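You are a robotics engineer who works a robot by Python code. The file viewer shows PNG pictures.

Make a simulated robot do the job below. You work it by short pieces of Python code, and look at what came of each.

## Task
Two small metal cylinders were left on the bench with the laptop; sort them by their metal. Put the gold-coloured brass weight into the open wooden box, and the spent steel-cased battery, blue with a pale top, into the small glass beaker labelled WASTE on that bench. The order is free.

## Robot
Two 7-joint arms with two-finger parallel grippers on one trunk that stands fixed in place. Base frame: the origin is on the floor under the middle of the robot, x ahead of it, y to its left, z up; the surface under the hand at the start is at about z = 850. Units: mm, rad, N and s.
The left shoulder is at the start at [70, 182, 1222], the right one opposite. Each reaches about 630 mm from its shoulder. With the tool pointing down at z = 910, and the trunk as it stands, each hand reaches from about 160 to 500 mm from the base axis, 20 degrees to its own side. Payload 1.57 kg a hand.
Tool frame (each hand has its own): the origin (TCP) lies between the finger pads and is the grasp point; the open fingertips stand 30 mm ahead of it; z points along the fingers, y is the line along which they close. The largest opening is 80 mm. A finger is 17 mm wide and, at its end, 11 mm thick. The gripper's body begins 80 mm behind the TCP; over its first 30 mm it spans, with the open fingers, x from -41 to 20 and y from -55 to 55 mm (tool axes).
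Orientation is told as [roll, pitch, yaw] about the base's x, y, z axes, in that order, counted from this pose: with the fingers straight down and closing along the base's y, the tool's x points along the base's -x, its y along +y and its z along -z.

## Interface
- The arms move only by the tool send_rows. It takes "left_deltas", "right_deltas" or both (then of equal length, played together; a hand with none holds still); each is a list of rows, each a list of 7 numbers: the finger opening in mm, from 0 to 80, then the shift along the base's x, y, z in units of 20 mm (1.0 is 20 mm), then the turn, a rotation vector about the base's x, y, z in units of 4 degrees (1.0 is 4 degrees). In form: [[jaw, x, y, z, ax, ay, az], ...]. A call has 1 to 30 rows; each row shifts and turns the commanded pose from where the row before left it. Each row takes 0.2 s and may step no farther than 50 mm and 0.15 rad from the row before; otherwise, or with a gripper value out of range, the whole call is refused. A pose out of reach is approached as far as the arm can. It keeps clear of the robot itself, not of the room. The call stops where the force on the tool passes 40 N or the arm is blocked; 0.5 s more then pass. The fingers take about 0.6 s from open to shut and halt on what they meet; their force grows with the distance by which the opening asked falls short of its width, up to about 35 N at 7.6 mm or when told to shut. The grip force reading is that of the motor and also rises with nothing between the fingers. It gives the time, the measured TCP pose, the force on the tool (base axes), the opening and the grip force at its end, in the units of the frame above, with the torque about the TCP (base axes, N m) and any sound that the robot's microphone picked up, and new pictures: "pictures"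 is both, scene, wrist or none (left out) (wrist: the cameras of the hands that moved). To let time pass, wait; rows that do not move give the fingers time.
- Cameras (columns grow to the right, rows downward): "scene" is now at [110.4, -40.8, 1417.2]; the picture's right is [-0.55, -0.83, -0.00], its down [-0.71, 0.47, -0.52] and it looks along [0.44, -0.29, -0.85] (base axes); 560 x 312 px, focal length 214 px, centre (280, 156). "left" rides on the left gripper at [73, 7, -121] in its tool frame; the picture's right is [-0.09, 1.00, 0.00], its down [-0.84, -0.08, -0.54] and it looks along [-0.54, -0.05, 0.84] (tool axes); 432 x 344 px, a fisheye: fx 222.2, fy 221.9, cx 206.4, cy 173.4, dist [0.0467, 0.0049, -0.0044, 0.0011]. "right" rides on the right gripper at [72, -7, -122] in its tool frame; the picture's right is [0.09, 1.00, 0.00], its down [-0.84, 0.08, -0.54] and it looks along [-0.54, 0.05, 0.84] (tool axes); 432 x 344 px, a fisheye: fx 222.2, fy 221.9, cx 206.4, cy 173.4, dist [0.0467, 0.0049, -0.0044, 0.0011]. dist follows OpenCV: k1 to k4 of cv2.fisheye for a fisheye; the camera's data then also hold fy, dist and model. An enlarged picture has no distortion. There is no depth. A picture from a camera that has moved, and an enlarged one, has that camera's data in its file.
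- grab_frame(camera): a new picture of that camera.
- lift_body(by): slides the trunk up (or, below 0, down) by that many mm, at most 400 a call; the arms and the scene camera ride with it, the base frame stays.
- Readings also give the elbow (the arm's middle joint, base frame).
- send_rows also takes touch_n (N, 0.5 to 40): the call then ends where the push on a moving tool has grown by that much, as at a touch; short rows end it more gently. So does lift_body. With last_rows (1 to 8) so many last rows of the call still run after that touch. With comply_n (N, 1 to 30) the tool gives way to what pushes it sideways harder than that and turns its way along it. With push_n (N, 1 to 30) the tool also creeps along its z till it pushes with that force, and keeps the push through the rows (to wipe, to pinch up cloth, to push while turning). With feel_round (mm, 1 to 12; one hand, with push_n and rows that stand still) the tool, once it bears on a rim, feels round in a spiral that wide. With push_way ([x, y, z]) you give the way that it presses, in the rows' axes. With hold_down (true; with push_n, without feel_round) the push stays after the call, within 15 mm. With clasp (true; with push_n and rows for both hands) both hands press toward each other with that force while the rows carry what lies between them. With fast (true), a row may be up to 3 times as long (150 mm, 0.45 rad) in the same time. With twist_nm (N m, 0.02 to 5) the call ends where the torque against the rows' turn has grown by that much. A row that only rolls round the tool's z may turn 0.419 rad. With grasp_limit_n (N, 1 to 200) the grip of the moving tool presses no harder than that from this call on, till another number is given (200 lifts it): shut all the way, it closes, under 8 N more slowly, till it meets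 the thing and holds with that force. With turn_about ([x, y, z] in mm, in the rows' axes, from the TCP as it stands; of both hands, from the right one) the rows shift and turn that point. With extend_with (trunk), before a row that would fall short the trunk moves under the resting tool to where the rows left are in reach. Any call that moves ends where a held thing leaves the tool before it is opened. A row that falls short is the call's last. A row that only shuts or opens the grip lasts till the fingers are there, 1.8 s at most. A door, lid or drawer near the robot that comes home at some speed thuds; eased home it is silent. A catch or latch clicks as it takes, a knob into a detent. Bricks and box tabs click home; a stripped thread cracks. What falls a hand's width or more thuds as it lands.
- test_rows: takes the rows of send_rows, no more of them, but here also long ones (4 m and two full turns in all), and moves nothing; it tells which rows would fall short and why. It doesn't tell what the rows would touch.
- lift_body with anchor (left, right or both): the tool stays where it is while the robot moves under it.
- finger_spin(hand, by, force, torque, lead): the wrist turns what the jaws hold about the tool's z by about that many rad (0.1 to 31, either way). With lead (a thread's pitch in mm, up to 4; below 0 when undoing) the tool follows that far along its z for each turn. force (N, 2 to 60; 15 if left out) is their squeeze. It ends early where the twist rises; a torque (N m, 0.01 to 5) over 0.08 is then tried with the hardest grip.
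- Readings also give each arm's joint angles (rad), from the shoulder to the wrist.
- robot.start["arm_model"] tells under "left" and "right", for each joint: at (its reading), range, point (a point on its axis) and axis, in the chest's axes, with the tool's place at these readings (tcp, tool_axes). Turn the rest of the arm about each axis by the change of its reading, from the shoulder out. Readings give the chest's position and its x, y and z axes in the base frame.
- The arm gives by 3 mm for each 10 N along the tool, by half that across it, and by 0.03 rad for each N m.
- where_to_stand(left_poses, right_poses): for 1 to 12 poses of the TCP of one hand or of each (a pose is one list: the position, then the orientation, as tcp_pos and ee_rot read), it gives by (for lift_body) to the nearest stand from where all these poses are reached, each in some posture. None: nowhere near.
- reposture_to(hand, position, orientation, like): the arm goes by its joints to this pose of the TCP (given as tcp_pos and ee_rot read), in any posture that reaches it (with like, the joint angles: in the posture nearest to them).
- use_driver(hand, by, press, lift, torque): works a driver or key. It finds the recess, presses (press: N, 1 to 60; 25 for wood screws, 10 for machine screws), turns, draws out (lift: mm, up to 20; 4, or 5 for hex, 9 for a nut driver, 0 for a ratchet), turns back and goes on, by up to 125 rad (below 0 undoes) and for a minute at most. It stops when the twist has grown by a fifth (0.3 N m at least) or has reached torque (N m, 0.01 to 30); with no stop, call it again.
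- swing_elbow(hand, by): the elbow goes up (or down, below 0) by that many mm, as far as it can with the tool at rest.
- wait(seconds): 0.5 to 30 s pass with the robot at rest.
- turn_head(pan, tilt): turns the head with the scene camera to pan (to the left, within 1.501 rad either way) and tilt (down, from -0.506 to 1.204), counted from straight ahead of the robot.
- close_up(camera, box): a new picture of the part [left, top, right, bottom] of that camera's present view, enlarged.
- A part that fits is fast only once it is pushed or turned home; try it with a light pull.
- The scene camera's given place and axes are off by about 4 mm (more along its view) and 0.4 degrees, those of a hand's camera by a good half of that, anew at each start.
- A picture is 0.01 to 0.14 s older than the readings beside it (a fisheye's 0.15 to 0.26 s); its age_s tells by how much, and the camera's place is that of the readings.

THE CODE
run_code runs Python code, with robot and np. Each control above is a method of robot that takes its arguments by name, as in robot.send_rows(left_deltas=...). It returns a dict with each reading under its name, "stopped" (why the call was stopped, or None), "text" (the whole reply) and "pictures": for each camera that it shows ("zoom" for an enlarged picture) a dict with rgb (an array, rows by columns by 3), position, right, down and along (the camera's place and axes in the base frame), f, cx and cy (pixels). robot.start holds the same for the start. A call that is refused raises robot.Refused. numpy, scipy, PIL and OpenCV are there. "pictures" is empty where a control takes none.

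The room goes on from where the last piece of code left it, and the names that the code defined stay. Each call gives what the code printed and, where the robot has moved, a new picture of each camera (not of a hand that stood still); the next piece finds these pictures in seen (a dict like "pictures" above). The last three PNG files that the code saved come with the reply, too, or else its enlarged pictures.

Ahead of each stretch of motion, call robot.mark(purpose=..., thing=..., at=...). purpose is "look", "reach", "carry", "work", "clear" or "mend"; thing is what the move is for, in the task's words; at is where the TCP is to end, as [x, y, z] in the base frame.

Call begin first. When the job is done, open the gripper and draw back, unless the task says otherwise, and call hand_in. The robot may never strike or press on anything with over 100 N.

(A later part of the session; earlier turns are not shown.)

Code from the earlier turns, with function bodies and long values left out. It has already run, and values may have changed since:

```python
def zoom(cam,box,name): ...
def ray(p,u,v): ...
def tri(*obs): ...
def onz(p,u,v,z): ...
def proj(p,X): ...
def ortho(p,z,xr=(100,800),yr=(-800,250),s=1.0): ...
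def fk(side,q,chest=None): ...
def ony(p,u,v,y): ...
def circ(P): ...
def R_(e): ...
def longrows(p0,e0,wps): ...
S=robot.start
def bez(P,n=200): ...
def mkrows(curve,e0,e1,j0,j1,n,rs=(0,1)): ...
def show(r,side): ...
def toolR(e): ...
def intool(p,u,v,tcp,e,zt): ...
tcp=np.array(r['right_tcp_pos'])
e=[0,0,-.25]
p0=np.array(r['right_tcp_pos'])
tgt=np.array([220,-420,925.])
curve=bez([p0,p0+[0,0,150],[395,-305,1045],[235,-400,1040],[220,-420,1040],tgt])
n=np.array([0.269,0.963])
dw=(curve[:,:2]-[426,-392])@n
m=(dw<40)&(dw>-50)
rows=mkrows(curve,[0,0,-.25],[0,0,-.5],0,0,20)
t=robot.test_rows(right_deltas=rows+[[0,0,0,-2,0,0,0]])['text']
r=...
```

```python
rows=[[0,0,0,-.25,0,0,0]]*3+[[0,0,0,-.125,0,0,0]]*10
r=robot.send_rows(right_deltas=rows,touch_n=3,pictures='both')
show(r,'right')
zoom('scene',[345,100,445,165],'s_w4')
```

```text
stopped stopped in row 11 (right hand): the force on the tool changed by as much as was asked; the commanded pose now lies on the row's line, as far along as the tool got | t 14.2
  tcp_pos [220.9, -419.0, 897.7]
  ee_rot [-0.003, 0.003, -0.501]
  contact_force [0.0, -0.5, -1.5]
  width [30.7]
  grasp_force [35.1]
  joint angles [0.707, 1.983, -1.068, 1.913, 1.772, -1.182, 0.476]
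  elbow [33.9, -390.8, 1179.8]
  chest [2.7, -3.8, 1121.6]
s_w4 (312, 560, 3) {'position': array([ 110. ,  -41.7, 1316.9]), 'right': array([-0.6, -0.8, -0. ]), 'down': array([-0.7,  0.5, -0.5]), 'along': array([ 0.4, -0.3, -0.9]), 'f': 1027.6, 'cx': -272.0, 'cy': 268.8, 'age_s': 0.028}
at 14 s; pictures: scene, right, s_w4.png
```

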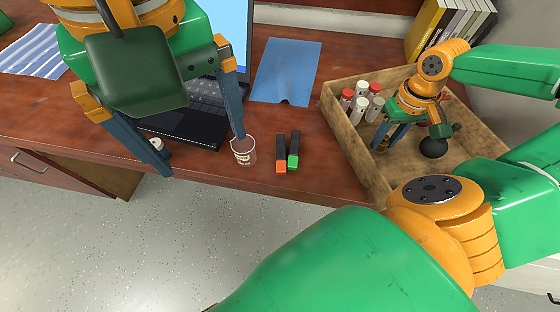

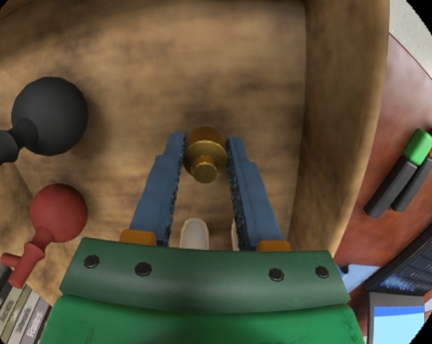

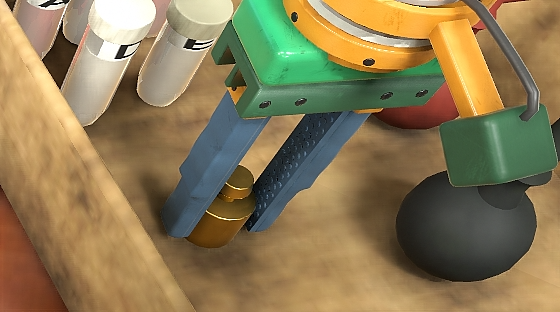

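```python
p0=np.array(r['right_tcp_pos'])
robot.mark(purpose='clear',thing='brass weight',at=[221,-419,1040])
e=[0,0,-.5]
r=robot.send_rows(right_deltas=[[54,0,0,0,0,0,0]]+mkrows(bez([p0,[221,-419,1040]]),e,e,54,54,8),pictures='both')
show(r,'right')
pl=np.array(r['left_tcp_pos'])
for p,uv in [('lf1',(278,54)),('lf1',(295,110)),('l_lap',(333,73)),('l_lap',(330,115))]: print(intool(p,*uv,np.array(S['left_tcp_pos']),S['left_ee_rot'],29.5))
eB=[0,-.3,-.4];zt=toolR(eB)[:,2]
G=np.array([502.3,38.8,903]);TG=G-23*zt;pre=TG+[-8,3,45];print(TG,pre)
rows=mkrows(bez([pl,[450,35,1090],pre]),r['left_ee_rot'],eB,80,58,14,rs=(0,.8))
t=robot.test_rows(left_deltas=rows)['text'];print(t)
if 'every row' in t and r['stopped'] is None:
    robot.mark(purpose='reach',thing='spent battery',at=[float(x) for x in TG])
    r=robot.send_rows(left_deltas=rows,pictures='both')
    show(r,'left')
    zoom('left',[130,85,285,205],'l_b2')
    zoom('scene',[115,100,205,165],'s_b2')
    zoom('scene',[345,100,445,165],'s_w5')
```

```text
stopped None | t 16.6
  tcp_pos [221.6, -420.5, 1039.2]
  ee_rot [-0.003, 0.0, -0.499]
  contact_force [0.7, -0.8, 0.3]
  width [53.5]
  grasp_force [0.1]
  joint angles [0.672, 2.07, -0.494, 1.724, 1.988, -1.735, 0.408]
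  elbow [27.7, -379.0, 1204.3]
  chest [0.7, -2.2, 1121.0]
[  9.3 -42.   29.5]
[ -6.5 -41.3  29.5]
[ 9.3 39.8 29.5]
[-6.9 39.4 29.5]
[496.   41.4 925. ] [488.   44.4 970. ]
every row is in reach
stopped None | t 20.5
  tcp_pos [486.8, 47.4, 968.5]
  ee_rot [0.001, -0.304, -0.396]
  contact_force [-0.2, 0.0, 0.3]
  width [57.9]
  grasp_force [0.0]
  joint angles [1.777, 0.253, -1.705, 1.157, 1.637, -1.309, 0.513]
  elbow [284.6, 215.9, 1164.2]
  chest [1.2, -3.3, 1122.4]
l_b2 (432, 432, 3) {'position': array([ 393.6,   92.8, 1062.3]), 'right': array([0.5, 0.9, 0. ]), 'down': array([ 0.6, -0.3,  0.8]), 'along': array([ 0.7, -0.3, -0.6]), 'f': 569.2, 'cx': 212.5, 'cy': 297.0, 'age_s': 0.217}
s_b2 (312, 560, 3) {'position': array([ 110.5,  -40.4, 1316.7]), 'right': array([-0.6, -0.8, -0. ]), 'down': array([-0.7,  0.5, -0.5]), 'along': array([ 0.4, -0.3, -0.9]), 'f': 1027.6, 'cx': 856.0, 'cy': 268.8, 'age_s': 0.04}
s_w5 (312, 560, 3) {'position': array([ 110.5,  -40.4, 1316.7]), 'right': array([-0.6, -0.8, -0. ]), 'down': array([-0.7,  0.5, -0.5]), 'along': array([ 0.4, -0.3, -0.9]), 'f': 1027.6, 'cx': -272.0, 'cy': 268.8, 'age_s': 0.04}
at 20 s; pictures: scene, right, left, l_b2.png, s_b2.png, s_w5.png
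```

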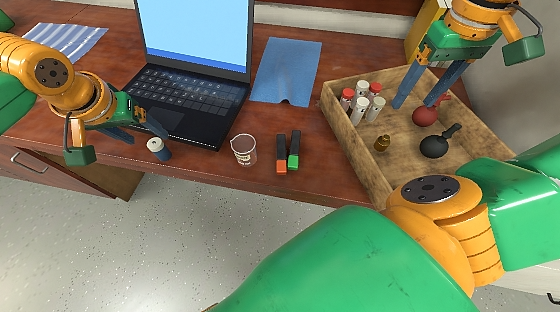

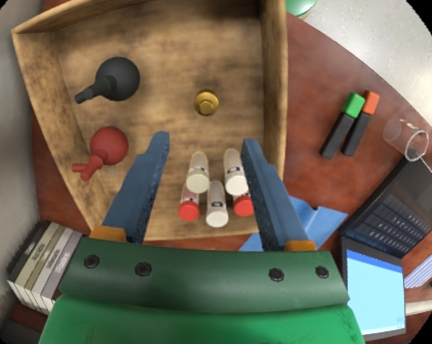

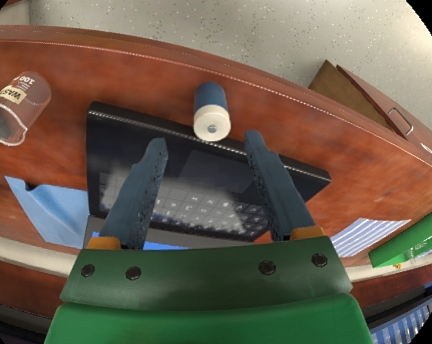

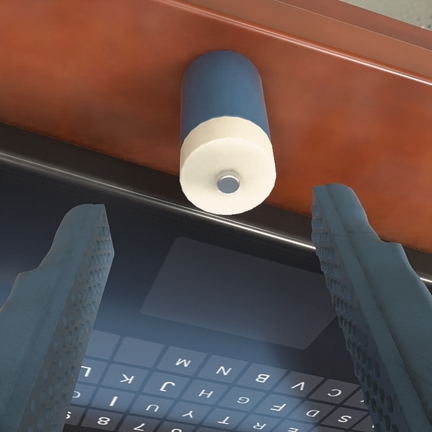

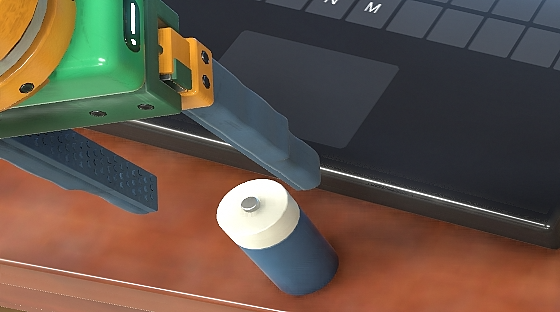

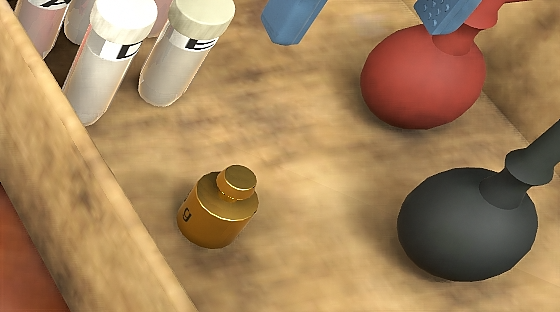

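```python
tcp=np.array(r['left_tcp_pos']);e=r['left_ee_rot']
print('nub',tri(('l_b2',228.5,184),('r_bat',234,253)),tri(('l_b2',228.5,184),('r_bat',234,253),('l_bat',209,263)),tri(('l_b2',228.5,184),('s_b2',249,203)))
for z in (907,909.5,912): print(z,circ([onz('l_b2',*uv,z) for uv in [(180,178),(228,139),(276,175),(229,215)]]))
F=[intool('l_b2',*uv,tcp,e,29.5) for uv in [(104,205),(114,253),(313,188),(312,237)]]
print(np.array(F),np.mean(F,0))
print('finger tips (l+scene)',tri(('l_b2',104,205),('s_b2',302,191)),tri(('l_b2',313,188),('s_b2',157,211)),tri(('l_b2',312,237),('s_b2',156,176)))
print('model', tcp+toolR(e)@[8,-29,29.5], tcp+toolR(e)@[8,29,29.5],tcp+toolR(e)@[-8,29,29.5])
print('bottom near',onz('l_b2',222,50,850))
zoom('scene',[210,125,280,175],'s_k2')
zoom('left',[0,60,80,160],'l_k2')
zoom('right',[372,108,432,172],'r_k2')
```

```text
nub (array([507.5,  43.6, 906.8]), array([1.4, 1.4])) (array([507.2,  42.2, 906.7]), array([2.2, 1.6, 2.4])) (array([504.9,  45.2, 914.8]), array([1.4, 1.4]))
907 (array([507.2,  44.2]), np.float64(32.532966287423946))
909.5 (array([505.4,  44.9]), np.float64(32.009254660126274))
912 (array([503.6,  45.7]), np.float64(31.485543032833103))
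[[  8.5 -30.6  29.5]
 [ -7.  -30.6  29.5]
 [  8.1  28.5  29.5]
 [ -7.2  28.2  29.5]] [ 0.6 -1.1 29.5]
finger tips (l+scene) (array([476.8,  18.2, 937.5]), array([0.8, 0.8])) (array([494.8,  73.9, 944. ]), array([0.9, 0.9])) (array([509.4,  68. , 947.8]), array([1.8, 1.8]))
model [476.7  20.2 937.9] [499.1  73.7 938. ] [513.2  67.8 942.8]
bottom near [492.4  52.  850. ]
s_k2 (312, 560, 3) {'position': array([ 110.5,  -40.4, 1316.7]), 'right': array([-0.6, -0.8, -0. ]), 'down': array([-0.7,  0.5, -0.5]), 'along': array([ 0.4, -0.3, -0.9]), 'f': 1335.9, 'cx': 498.4, 'cy': 193.4, 'age_s': 0.04}
l_k2 (432, 432, 3) {'position': array([ 393.6,   92.8, 1062.3]), 'right': array([0.5, 0.9, 0. ]), 'down': array([ 0.6, -0.3,  0.8]), 'along': array([ 0.7, -0.3, -0.6]), 'f': 562.2, 'cx': 785.0, 'cy': 450.5, 'age_s': 0.217}
r_k2 (432, 432, 3) {'position': array([ 156. , -391.3, 1161.1]), 'right': array([ 0.4,  0.9, -0. ]), 'down': array([ 0.8, -0.3,  0.5]), 'along': array([ 0.5, -0.2, -0.8]), 'f': 682.8, 'cx': -607.2, 'cy': 369.1, 'age_s': 0.186}
at 20 s; pictures: s_k2.png, l_k2.png, r_k2.png
```

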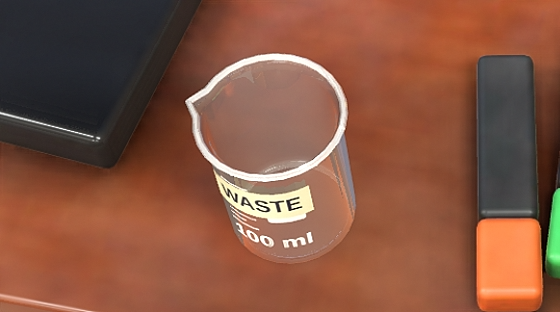

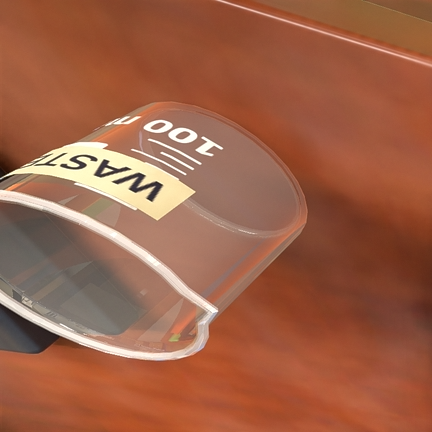

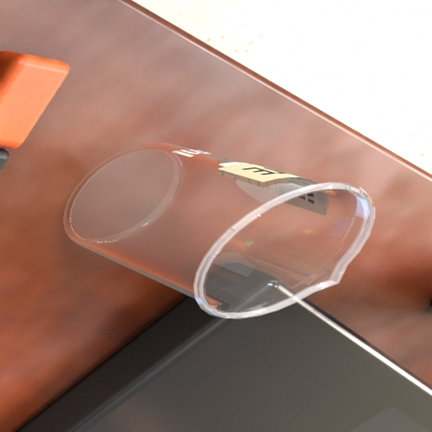

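```python
TG=np.array([500.6,48.2,924])
robot.mark(purpose='reach',thing='spent battery',at=[float(x) for x in TG])
rows=mkrows(bez([tcp,TG+[-2,0,22],TG]),eB,eB,58,58,6)
r=robot.send_rows(left_deltas=rows,pictures='both')
show(r,'left')
zoom('left',[150,105,265,205],'l_b3')
zoom('scene',[125,115,195,165],'s_b3')
```

```text
stopped None | t 22.0
  tcp_pos [499.3, 46.4, 924.5]
  ee_rot [-0.001, -0.303, -0.396]
  contact_force [-0.7, -0.7, 0.3]
  width [57.9]
  grasp_force [0.1]
  joint angles [1.66, 0.208, -1.724, 1.045, 1.581, -1.222, 0.457]
  elbow [288.1, 203.6, 1137.2]
  chest [1.3, -3.4, 1122.4]
l_b3 (432, 432, 3) {'position': array([ 406.6,   92.7, 1018.9]), 'right': array([0.5, 0.9, 0. ]), 'down': array([ 0.6, -0.3,  0.8]), 'along': array([ 0.7, -0.3, -0.6]), 'f': 795.8, 'cx': 211.3, 'cy': 286.4, 'age_s': 0.23}
s_b3 (312, 560, 3) {'position': array([ 110.7,  -40.4, 1316.7]), 'right': array([-0.6, -0.8, -0. ]), 'down': array([-0.7,  0.5, -0.5]), 'along': array([ 0.4, -0.3, -0.9]), 'f': 1335.9, 'cx': 1028.8, 'cy': 255.8, 'age_s': 0.052}
at 22 s; pictures: scene, left, l_b3.png, s_b3.png
```

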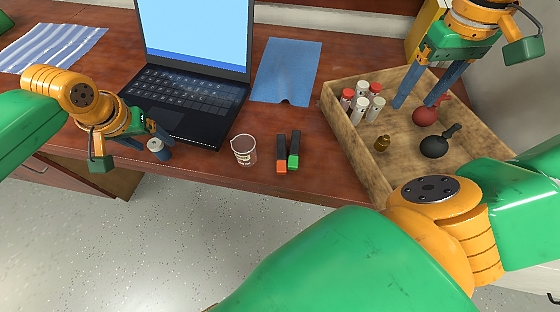

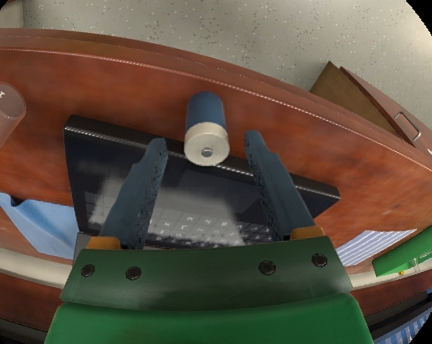

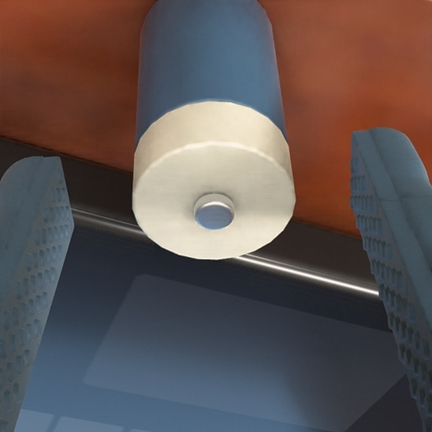

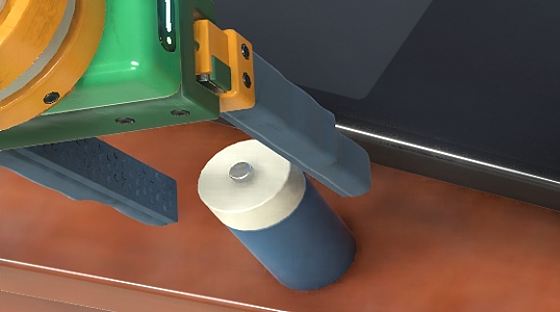

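```python
tcp=np.array(r['left_tcp_pos']);e=r['left_ee_rot']
nub=tri(('l_b3',214,216),('s_b3',239,170));print(nub, tri(('l_b3',214,216),('l_b2',228.5,184)))
a=tri(('l_b3',60,157),('s_b3',349,197));b=tri(('l_b3',353,132),('s_b3',178,222));c=tri(('l_b3',351,202),('s_b3',175,178))
print(a,b,c)
mid=(a[0]+c[0])/2;print('nub - tip centre',nub[0]-mid, 'in tool',toolR(e).T@(nub[0]-mid))
for z in (905,907,909): 
    cc=circ([onz('l_b3',*uv,z) for uv in [(132,198),(214,141),(296,198),(215,260)]]);print(z,cc,toolR(e).T@(np.r_[cc[0],z]-tcp))
print('tip centre',tcp+toolR(e)@[0,0,29.5])
```

```text
(array([505.4,  45.3, 912.9]), array([2.6, 2.6])) (array([514.8,  40.6, 898.9]), array([0.4, 0.4]))
(array([489.5,  18.3, 894.8]), array([1.3, 1.3])) (array([507.8,  73.9, 900.8]), array([1.5, 1.5])) (array([523.1,  68. , 904.5]), array([2.7, 2.7]))
nub - tip centre [-0.9  2.2 13.2] in tool [ -2.3   1.7 -13.2]
905 (array([506.3,  44.3]), np.float64(32.5744606572419)) [-1.1  0.8 20.8]
907 (array([504.6,  45.2]), np.float64(32.00247715141588)) [ 0.1  0.9 18.3]
909 (array([502.8,  46. ]), np.float64(31.430493645574938)) [ 1.4  1.  15.8]
tip centre [507.4  43.  896.3]
at 22 s; pictures: none, as the robot has not moved
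```

```python
r=robot.send_rows(left_deltas=[[50,.8/20,1.5/20,-2.3/20,0,0,0],[0,0,0,0,0,0,0]],grasp_limit_n=20,pictures='both')
show(r,'left')
zoom('left',[150,85,265,185],'l_b4')
zoom('scene',[125,115,195,165],'s_b4')
```

```text
stopped None | t 23.8
  tcp_pos [501.5, 48.2, 923.2]
  ee_rot [0.001, -0.303, -0.398]
  contact_force [0.5, -0.5, 2.4]
  width [32.4]
  grasp_force [17.4]
  joint angles [1.656, 0.215, -1.724, 1.049, 1.576, -1.216, 0.456]
  elbow [285.9, 207.0, 1135.7]
  chest [1.3, -3.4, 1122.4]
l_b4 (432, 432, 3) {'position': array([ 406.4,   95.4, 1016.9]), 'right': array([0.5, 0.9, 0. ]), 'down': array([ 0.6, -0.3,  0.8]), 'along': array([ 0.7, -0.3, -0.6]), 'f': 779.8, 'cx': 211.5, 'cy': 361.2, 'age_s': 0.224}
s_b4 (312, 560, 3) {'position': array([ 110.5,  -40.5, 1316.7]), 'right': array([-0.6, -0.8, -0. ]), 'down': array([-0.7,  0.5, -0.5]), 'along': array([ 0.4, -0.3, -0.9]), 'f': 1335.9, 'cx': 1028.8, 'cy': 255.8, 'age_s': 0.047}
at 24 s; pictures: scene, left, l_b4.png, s_b4.png
```

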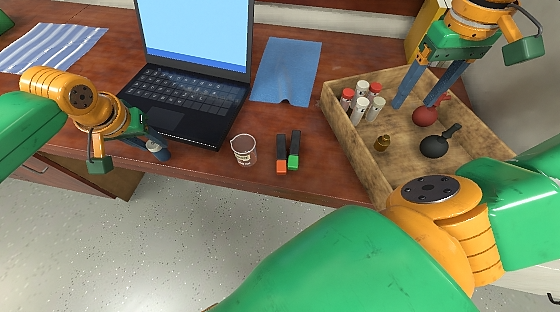

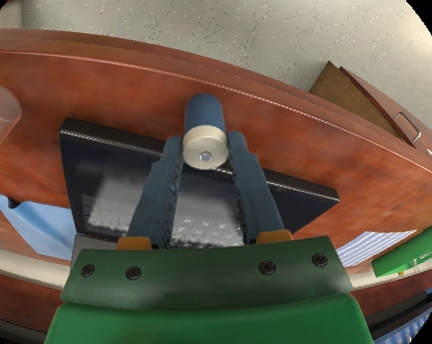

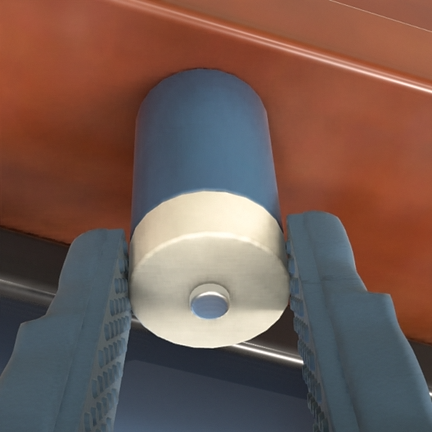

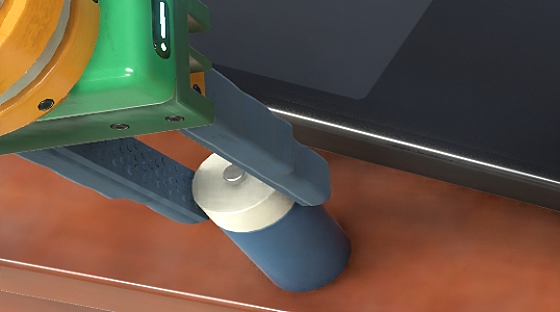

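```python
p0=np.array(r['left_tcp_pos']);eK=[0,-.3,-.7];tgt=np.array([379,-122.5,1008.])
curve=bez([p0,p0+[0,0,90],[470,5,1040],[385,-114,1045],tgt])
d=np.linalg.norm(curve[:,:2]-tgt[:2],axis=1);print('min bottom z near beaker',curve[d<60,2].min()-73)
rows=mkrows(curve,eB,eK,0,0,16,rs=(.15,.9))
t=robot.test_rows(left_deltas=rows+[[0,0,0,-3,0,0,0]])['text'];print(t)
if 'every row' in t:
    robot.mark(purpose='carry',thing='spent battery',at=[379,-122.5,953])
    r=robot.send_rows(left_deltas=rows,pictures='both')
    show(r,'left')
    zoom('left',[150,60,265,175],'l_k3')
    zoom('scene',[195,95,295,175],'s_k3')
    zoom('right',[372,108,432,200],'r_k3')
```

```text
min bottom z near beaker 935.0
every row is in reach
stopped None | t 27.5
  tcp_pos [379.2, -122.5, 1007.0]
  ee_rot [0.0, -0.301, -0.702]
  contact_force [-0.7, 0.9, -1.0]
  width [32.4]
  grasp_force [17.2]
  joint angles [1.909, -0.218, -1.59, 1.138, 1.721, -1.384, 0.674]
  elbow [265.7, 113.6, 1190.7]
  chest [2.4, -2.5, 1122.0]
l_k3 (432, 432, 3) {'position': array([ 302. ,  -50.1, 1102.1]), 'right': array([0.7, 0.7, 0. ]), 'down': array([ 0.4, -0.5,  0.8]), 'along': array([ 0.6, -0.5, -0.6]), 'f': 754.7, 'cx': 211.6, 'cy': 426.3, 'age_s': 0.231}
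s_k3 (312, 560, 3) {'position': array([ 110.4,  -41.6, 1317.1]), 'right': array([-0.6, -0.8, -0. ]), 'down': array([-0.7,  0.5, -0.5]), 'along': array([ 0.4, -0.3, -0.9]), 'f': 834.9, 'cx': 416.5, 'cy': 237.9, 'age_s': 0.053}
r_k3 (432, 432, 3) {'position': array([ 156.2, -391.5, 1161. ]), 'right': array([ 0.4,  0.9, -0. ]), 'down': array([ 0.8, -0.3,  0.5]), 'along': array([ 0.5, -0.2, -0.8]), 'f': 685.7, 'cx': -611.8, 'cy': 307.7, 'age_s': 0.199}
at 27 s; pictures: scene, left, l_k3.png, s_k3.png, r_k3.png
```

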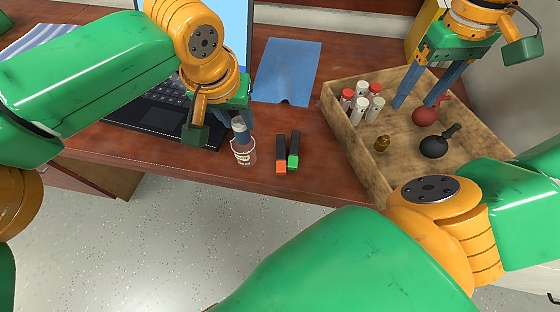

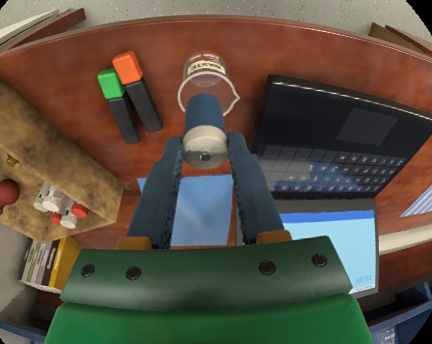

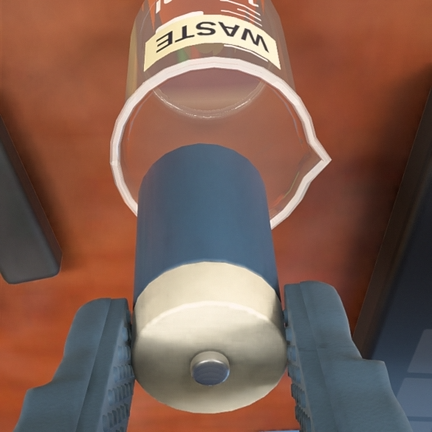

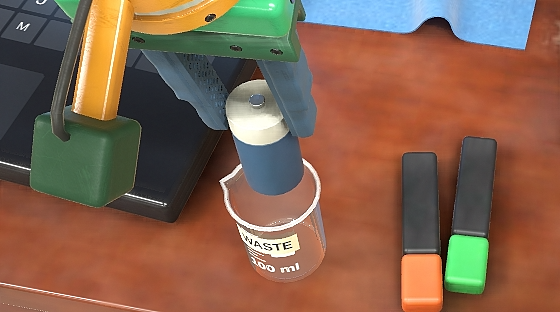

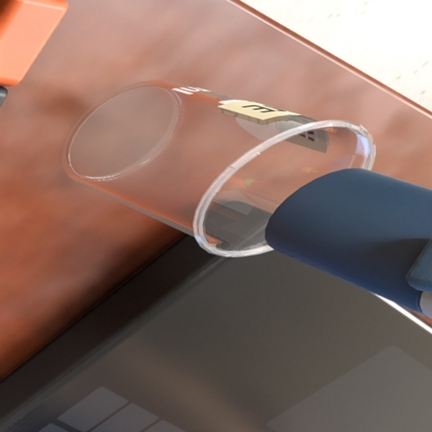

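```python
for z in (917,920,923):
    print('rim l',z,circ([onz('l_k3',*uv,z) for uv in [(110,155),(129,99),(208,57),(281,80),(305,110),(120,195),(275,227)]]),
      's',circ([onz('s_k2',*uv,z) for uv in [(272,54),(348,110),(268,181),(194,135),(325,72),(330,155)]]))
for z in (931,934,937):
    print('foot l',z,circ([onz('l_k3',*uv,z) for uv in [(141,183),(160,158),(203,143),(245,156),(265,185)]]),
      's',circ([onz('s_k3',*uv,z) for uv in [(247,180),(258,192),(274,195),(294,188),(304,170)]]))
print('top',circ([onz('l_k3',*uv,990) for uv in [(133,358),(210,301),(288,355),(210,413)]]))
print('spout',tri(('l_k3',331,160),('s_k3',219,181)),tri(('l_k3',331,160),('r_beak',282,324)))
print('tip',tri(('l_k3',125,300),('s_k3',299,138)))
```

```text
rim l 917 (array([ 383.3, -124.9]), np.float64(55.35666662351481)) s (array([ 388.1, -124.6]), np.float64(56.07898332192465))
rim l 920 (array([ 382. , -123.7]), np.float64(54.45947591648978)) s (array([ 386.1, -124. ]), np.float64(55.65807526595745))
rim l 923 (array([ 380.7, -122.5]), np.float64(53.5622852094666)) s (array([ 384. , -123.4]), np.float64(55.23716720997499))
foot l 931 (array([ 383.5, -129.4]), np.float64(33.5193307080064)) s (array([ 389.6, -129.2]), np.float64(33.02800653387144))
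foot l 934 (array([ 382., -128.]), np.float64(32.93161596736476)) s (array([ 387.4, -128.6]), np.float64(32.77137866646979))
foot l 937 (array([ 380.6, -126.6]), np.float64(32.34390122672453)) s (array([ 385.3, -127.9]), np.float64(32.51475079908333))
top (array([ 383.3, -128.4]), np.float64(32.756569674906885))
spout (array([395.3, -97.7, 937.4]), array([1.2, 1.2])) (array([ 406.1, -102.6,  916.1]), array([0.2, 0.2]))
tip (array([ 368.3, -139.1,  975.1]), array([1.1, 1.1]))
at 27 s; pictures: none, as the robot has not moved
```

```python
p0=np.array(r['left_tcp_pos']);tgt=np.array([378.8,-118.3,953.])
robot.mark(purpose='carry',thing='spent battery',at=[float(x) for x in tgt])
curve=np.vstack([bez([p0,[378.8,-118.3,1003],[378.8,-118.3,994]],30),tgt])
rows=mkrows(curve,eK,eK,0,0,12)
r=robot.send_rows(left_deltas=rows,touch_n=3,pictures='both')
show(r,'left')
zoom('left',[150,80,265,195],'l_k4')
zoom('scene',[210,120,280,175],'s_k4')
zoom('right',[372,108,432,180],'r_k4')
```

```text
stopped None | t 30.4
  tcp_pos [379.1, -118.9, 954.5]
  ee_rot [0.0, -0.303, -0.702]
  contact_force [0.4, -0.5, -1.9]
  width [32.4]
  grasp_force [17.7]
  joint angles [1.789, -0.18, -1.679, 1.264, 1.611, -1.271, 0.759]
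  elbow [275.7, 121.7, 1166.3]
  chest [2.4, -2.4, 1122.0]
l_k4 (432, 432, 3) {'position': array([ 302.5,  -46.4, 1048.8]), 'right': array([0.7, 0.7, 0. ]), 'down': array([ 0.4, -0.5,  0.8]), 'along': array([ 0.6, -0.5, -0.6]), 'f': 775.1, 'cx': 211.5, 'cy': 353.0, 'age_s': 0.229}
s_k4 (312, 560, 3) {'position': array([ 110.4,  -41.5, 1317.1]), 'right': array([-0.6, -0.8, -0. ]), 'down': array([-0.7,  0.5, -0.5]), 'along': array([ 0.4, -0.3, -0.9]), 'f': 1214.4, 'cx': 478.5, 'cy': 204.2, 'age_s': 0.051}
r_k4 (432, 432, 3) {'position': array([ 156.1, -391.5, 1161. ]), 'right': array([ 0.4,  0.9, -0. ]), 'down': array([ 0.8, -0.3,  0.5]), 'along': array([ 0.5, -0.2, -0.8]), 'f': 683.3, 'cx': -608.2, 'cy': 352.0, 'age_s': 0.197}
at 30 s; pictures: scene, left, l_k4.png, s_k4.png, r_k4.png
```

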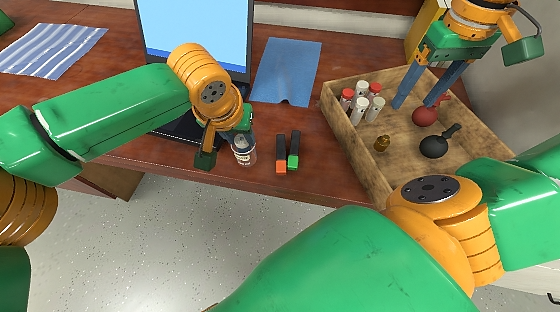

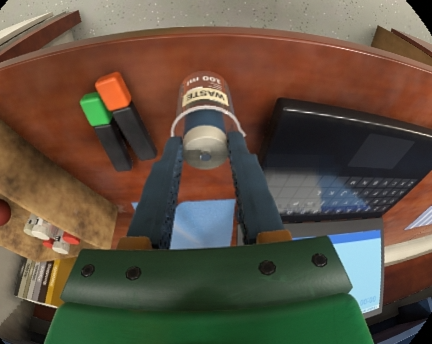

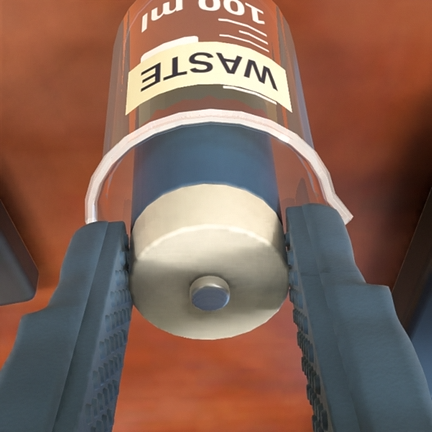

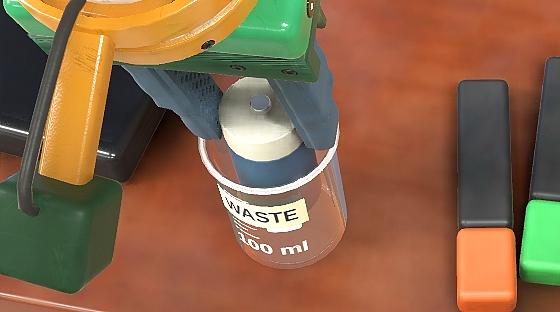

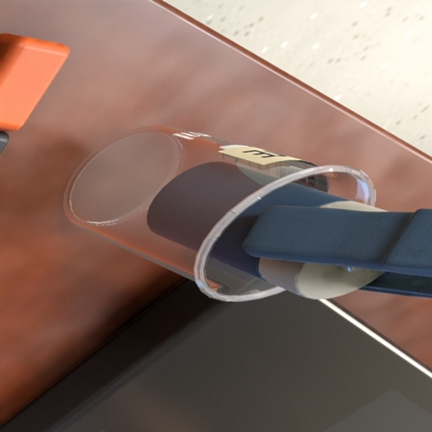

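```python
robot.mark(purpose='carry',thing='spent battery',at=[379,-119,951.5])
r=robot.send_rows(left_deltas=[[0,0,0,-.075,0,0,0],[0,0,0,-.055,0,0,0]],touch_n=3)
show(r,'left')
if r['left_contact_force'][2]<0.5:
    p0=np.array(r['left_tcp_pos']);tgt=[352,-92,1060]
    robot.mark(purpose='clear',thing='spent battery',at=tgt)
    rows=[[36,0,0,0,0,0,0],[46,0,0,0,0,0,0]]+mkrows(bez([p0,p0+[0,0,55],tgt]),eK,eK,46,70,8)
    r=robot.send_rows(left_deltas=rows,pictures='both')
    print(r['text'])
    zoom('left',[150,20,265,135],'l_k5')
    zoom('scene',[210,120,280,175],'s_k5')
    zoom('scene',[315,65,490,190],'s_box5')
```

```text
stopped None | t 31.0
  tcp_pos [378.9, -117.7, 951.5]
  ee_rot [0.0, -0.301, -0.702]
  contact_force [0.5, 0.0, -1.3]
  width [32.4]
  grasp_force [17.5]
  joint angles [1.78, -0.18, -1.684, 1.258, 1.606, -1.265, 0.756]
  elbow [278.7, 120.1, 1164.3]
  chest [2.4, -2.4, 1122.0]
time: 33.7
left_tcp_pos: [351.7, -91.0, 1059.2]
left_ee_rot: [0.003, -0.306, -0.705]
left_contact_force: [-0.5, -0.3, 0.7]
left_moment: [-0.02, 0.02, 0.0]
left_width: 70.3
left_grasp_force: 0.1
left_joint angles: [2.042, -0.056, -1.487, 1.363, 1.81, -1.491, 0.764]
left_elbow: [263.4, 147.1, 1220.0]
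right_tcp_pos: [221.9, -420.7, 1038.7]
right_ee_rot: [-0.003, 0.002, -0.499]
right_contact_force: [-0.3, 0.4, 0.6]
right_moment: [0.0, -0.01, -0.01]
right_width: 53.5
right_grasp_force: 0.1
right_joint angles: [0.672, 2.07, -0.494, 1.723, 1.988, -1.737, 0.407]
right_elbow: [25.7, -377.5, 1208.3]
left joints allow a turn about the tool's z of: [3.665, -2.618]
trunk travel left (down, up): [-759.0, 181.0]
chest position: [1.8, -3.1, 1120.9]
chest axes: [[1.0, 0.0, -0.0017], [0.0, 1.0, 0.0023], [0.0017, -0.0023, 1.0]]
head pan, tilt: [-0.585, 1.018]
l_k5 (432, 432, 3) {'position': array([ 275.3,  -19. , 1153.4]), 'right': array([0.7, 0.7, 0. ]), 'down': array([ 0.4, -0.5,  0.8]), 'along': array([ 0.6, -0.5, -0.6]), 'f': 666.8, 'cx': 211.7, 'cy': 548.3, 'age_s': 0.219}
s_k5 (312, 560, 3) {'position': array([ 109.9,  -41.3, 1316.5]), 'right': array([-0.6, -0.8, -0. ]), 'down': array([-0.7,  0.5, -0.5]), 'along': array([ 0.4, -0.3, -0.9]), 'f': 1214.4, 'cx': 478.5, 'cy': 204.2, 'age_s': 0.042}
s_box5 (312, 560, 3) {'position': array([ 109.9,  -41.3, 1316.5]), 'right': array([-0.6, -0.8, -0. ]), 'down': array([-0.7,  0.5, -0.5]), 'along': array([ 0.4, -0.3, -0.9]), 'f': 534.4, 'cx': -25.8, 'cy': 227.1, 'age_s': 0.042}
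at 34 s; pictures: scene, left, l_k5.png, s_k5.png, s_box5.png
```

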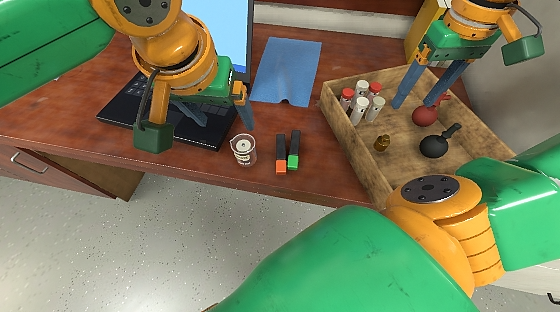

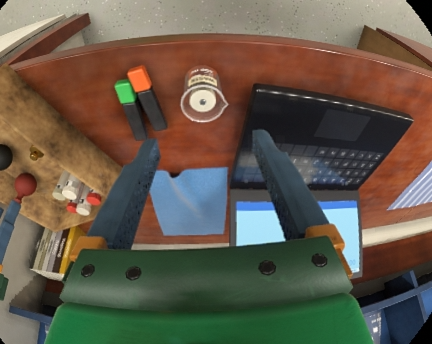

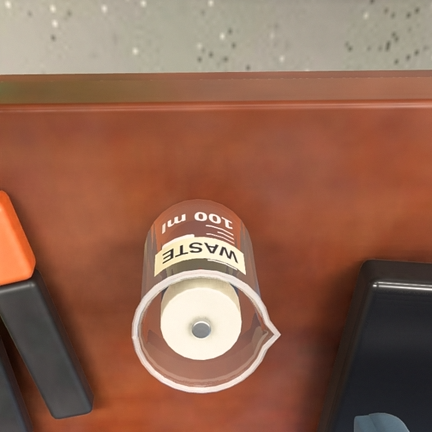

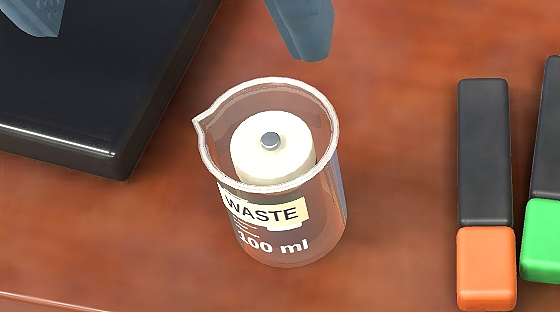

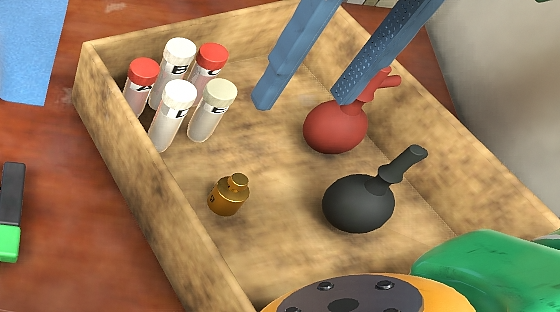

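Request:
hand_in()

```text
Handed in.
```

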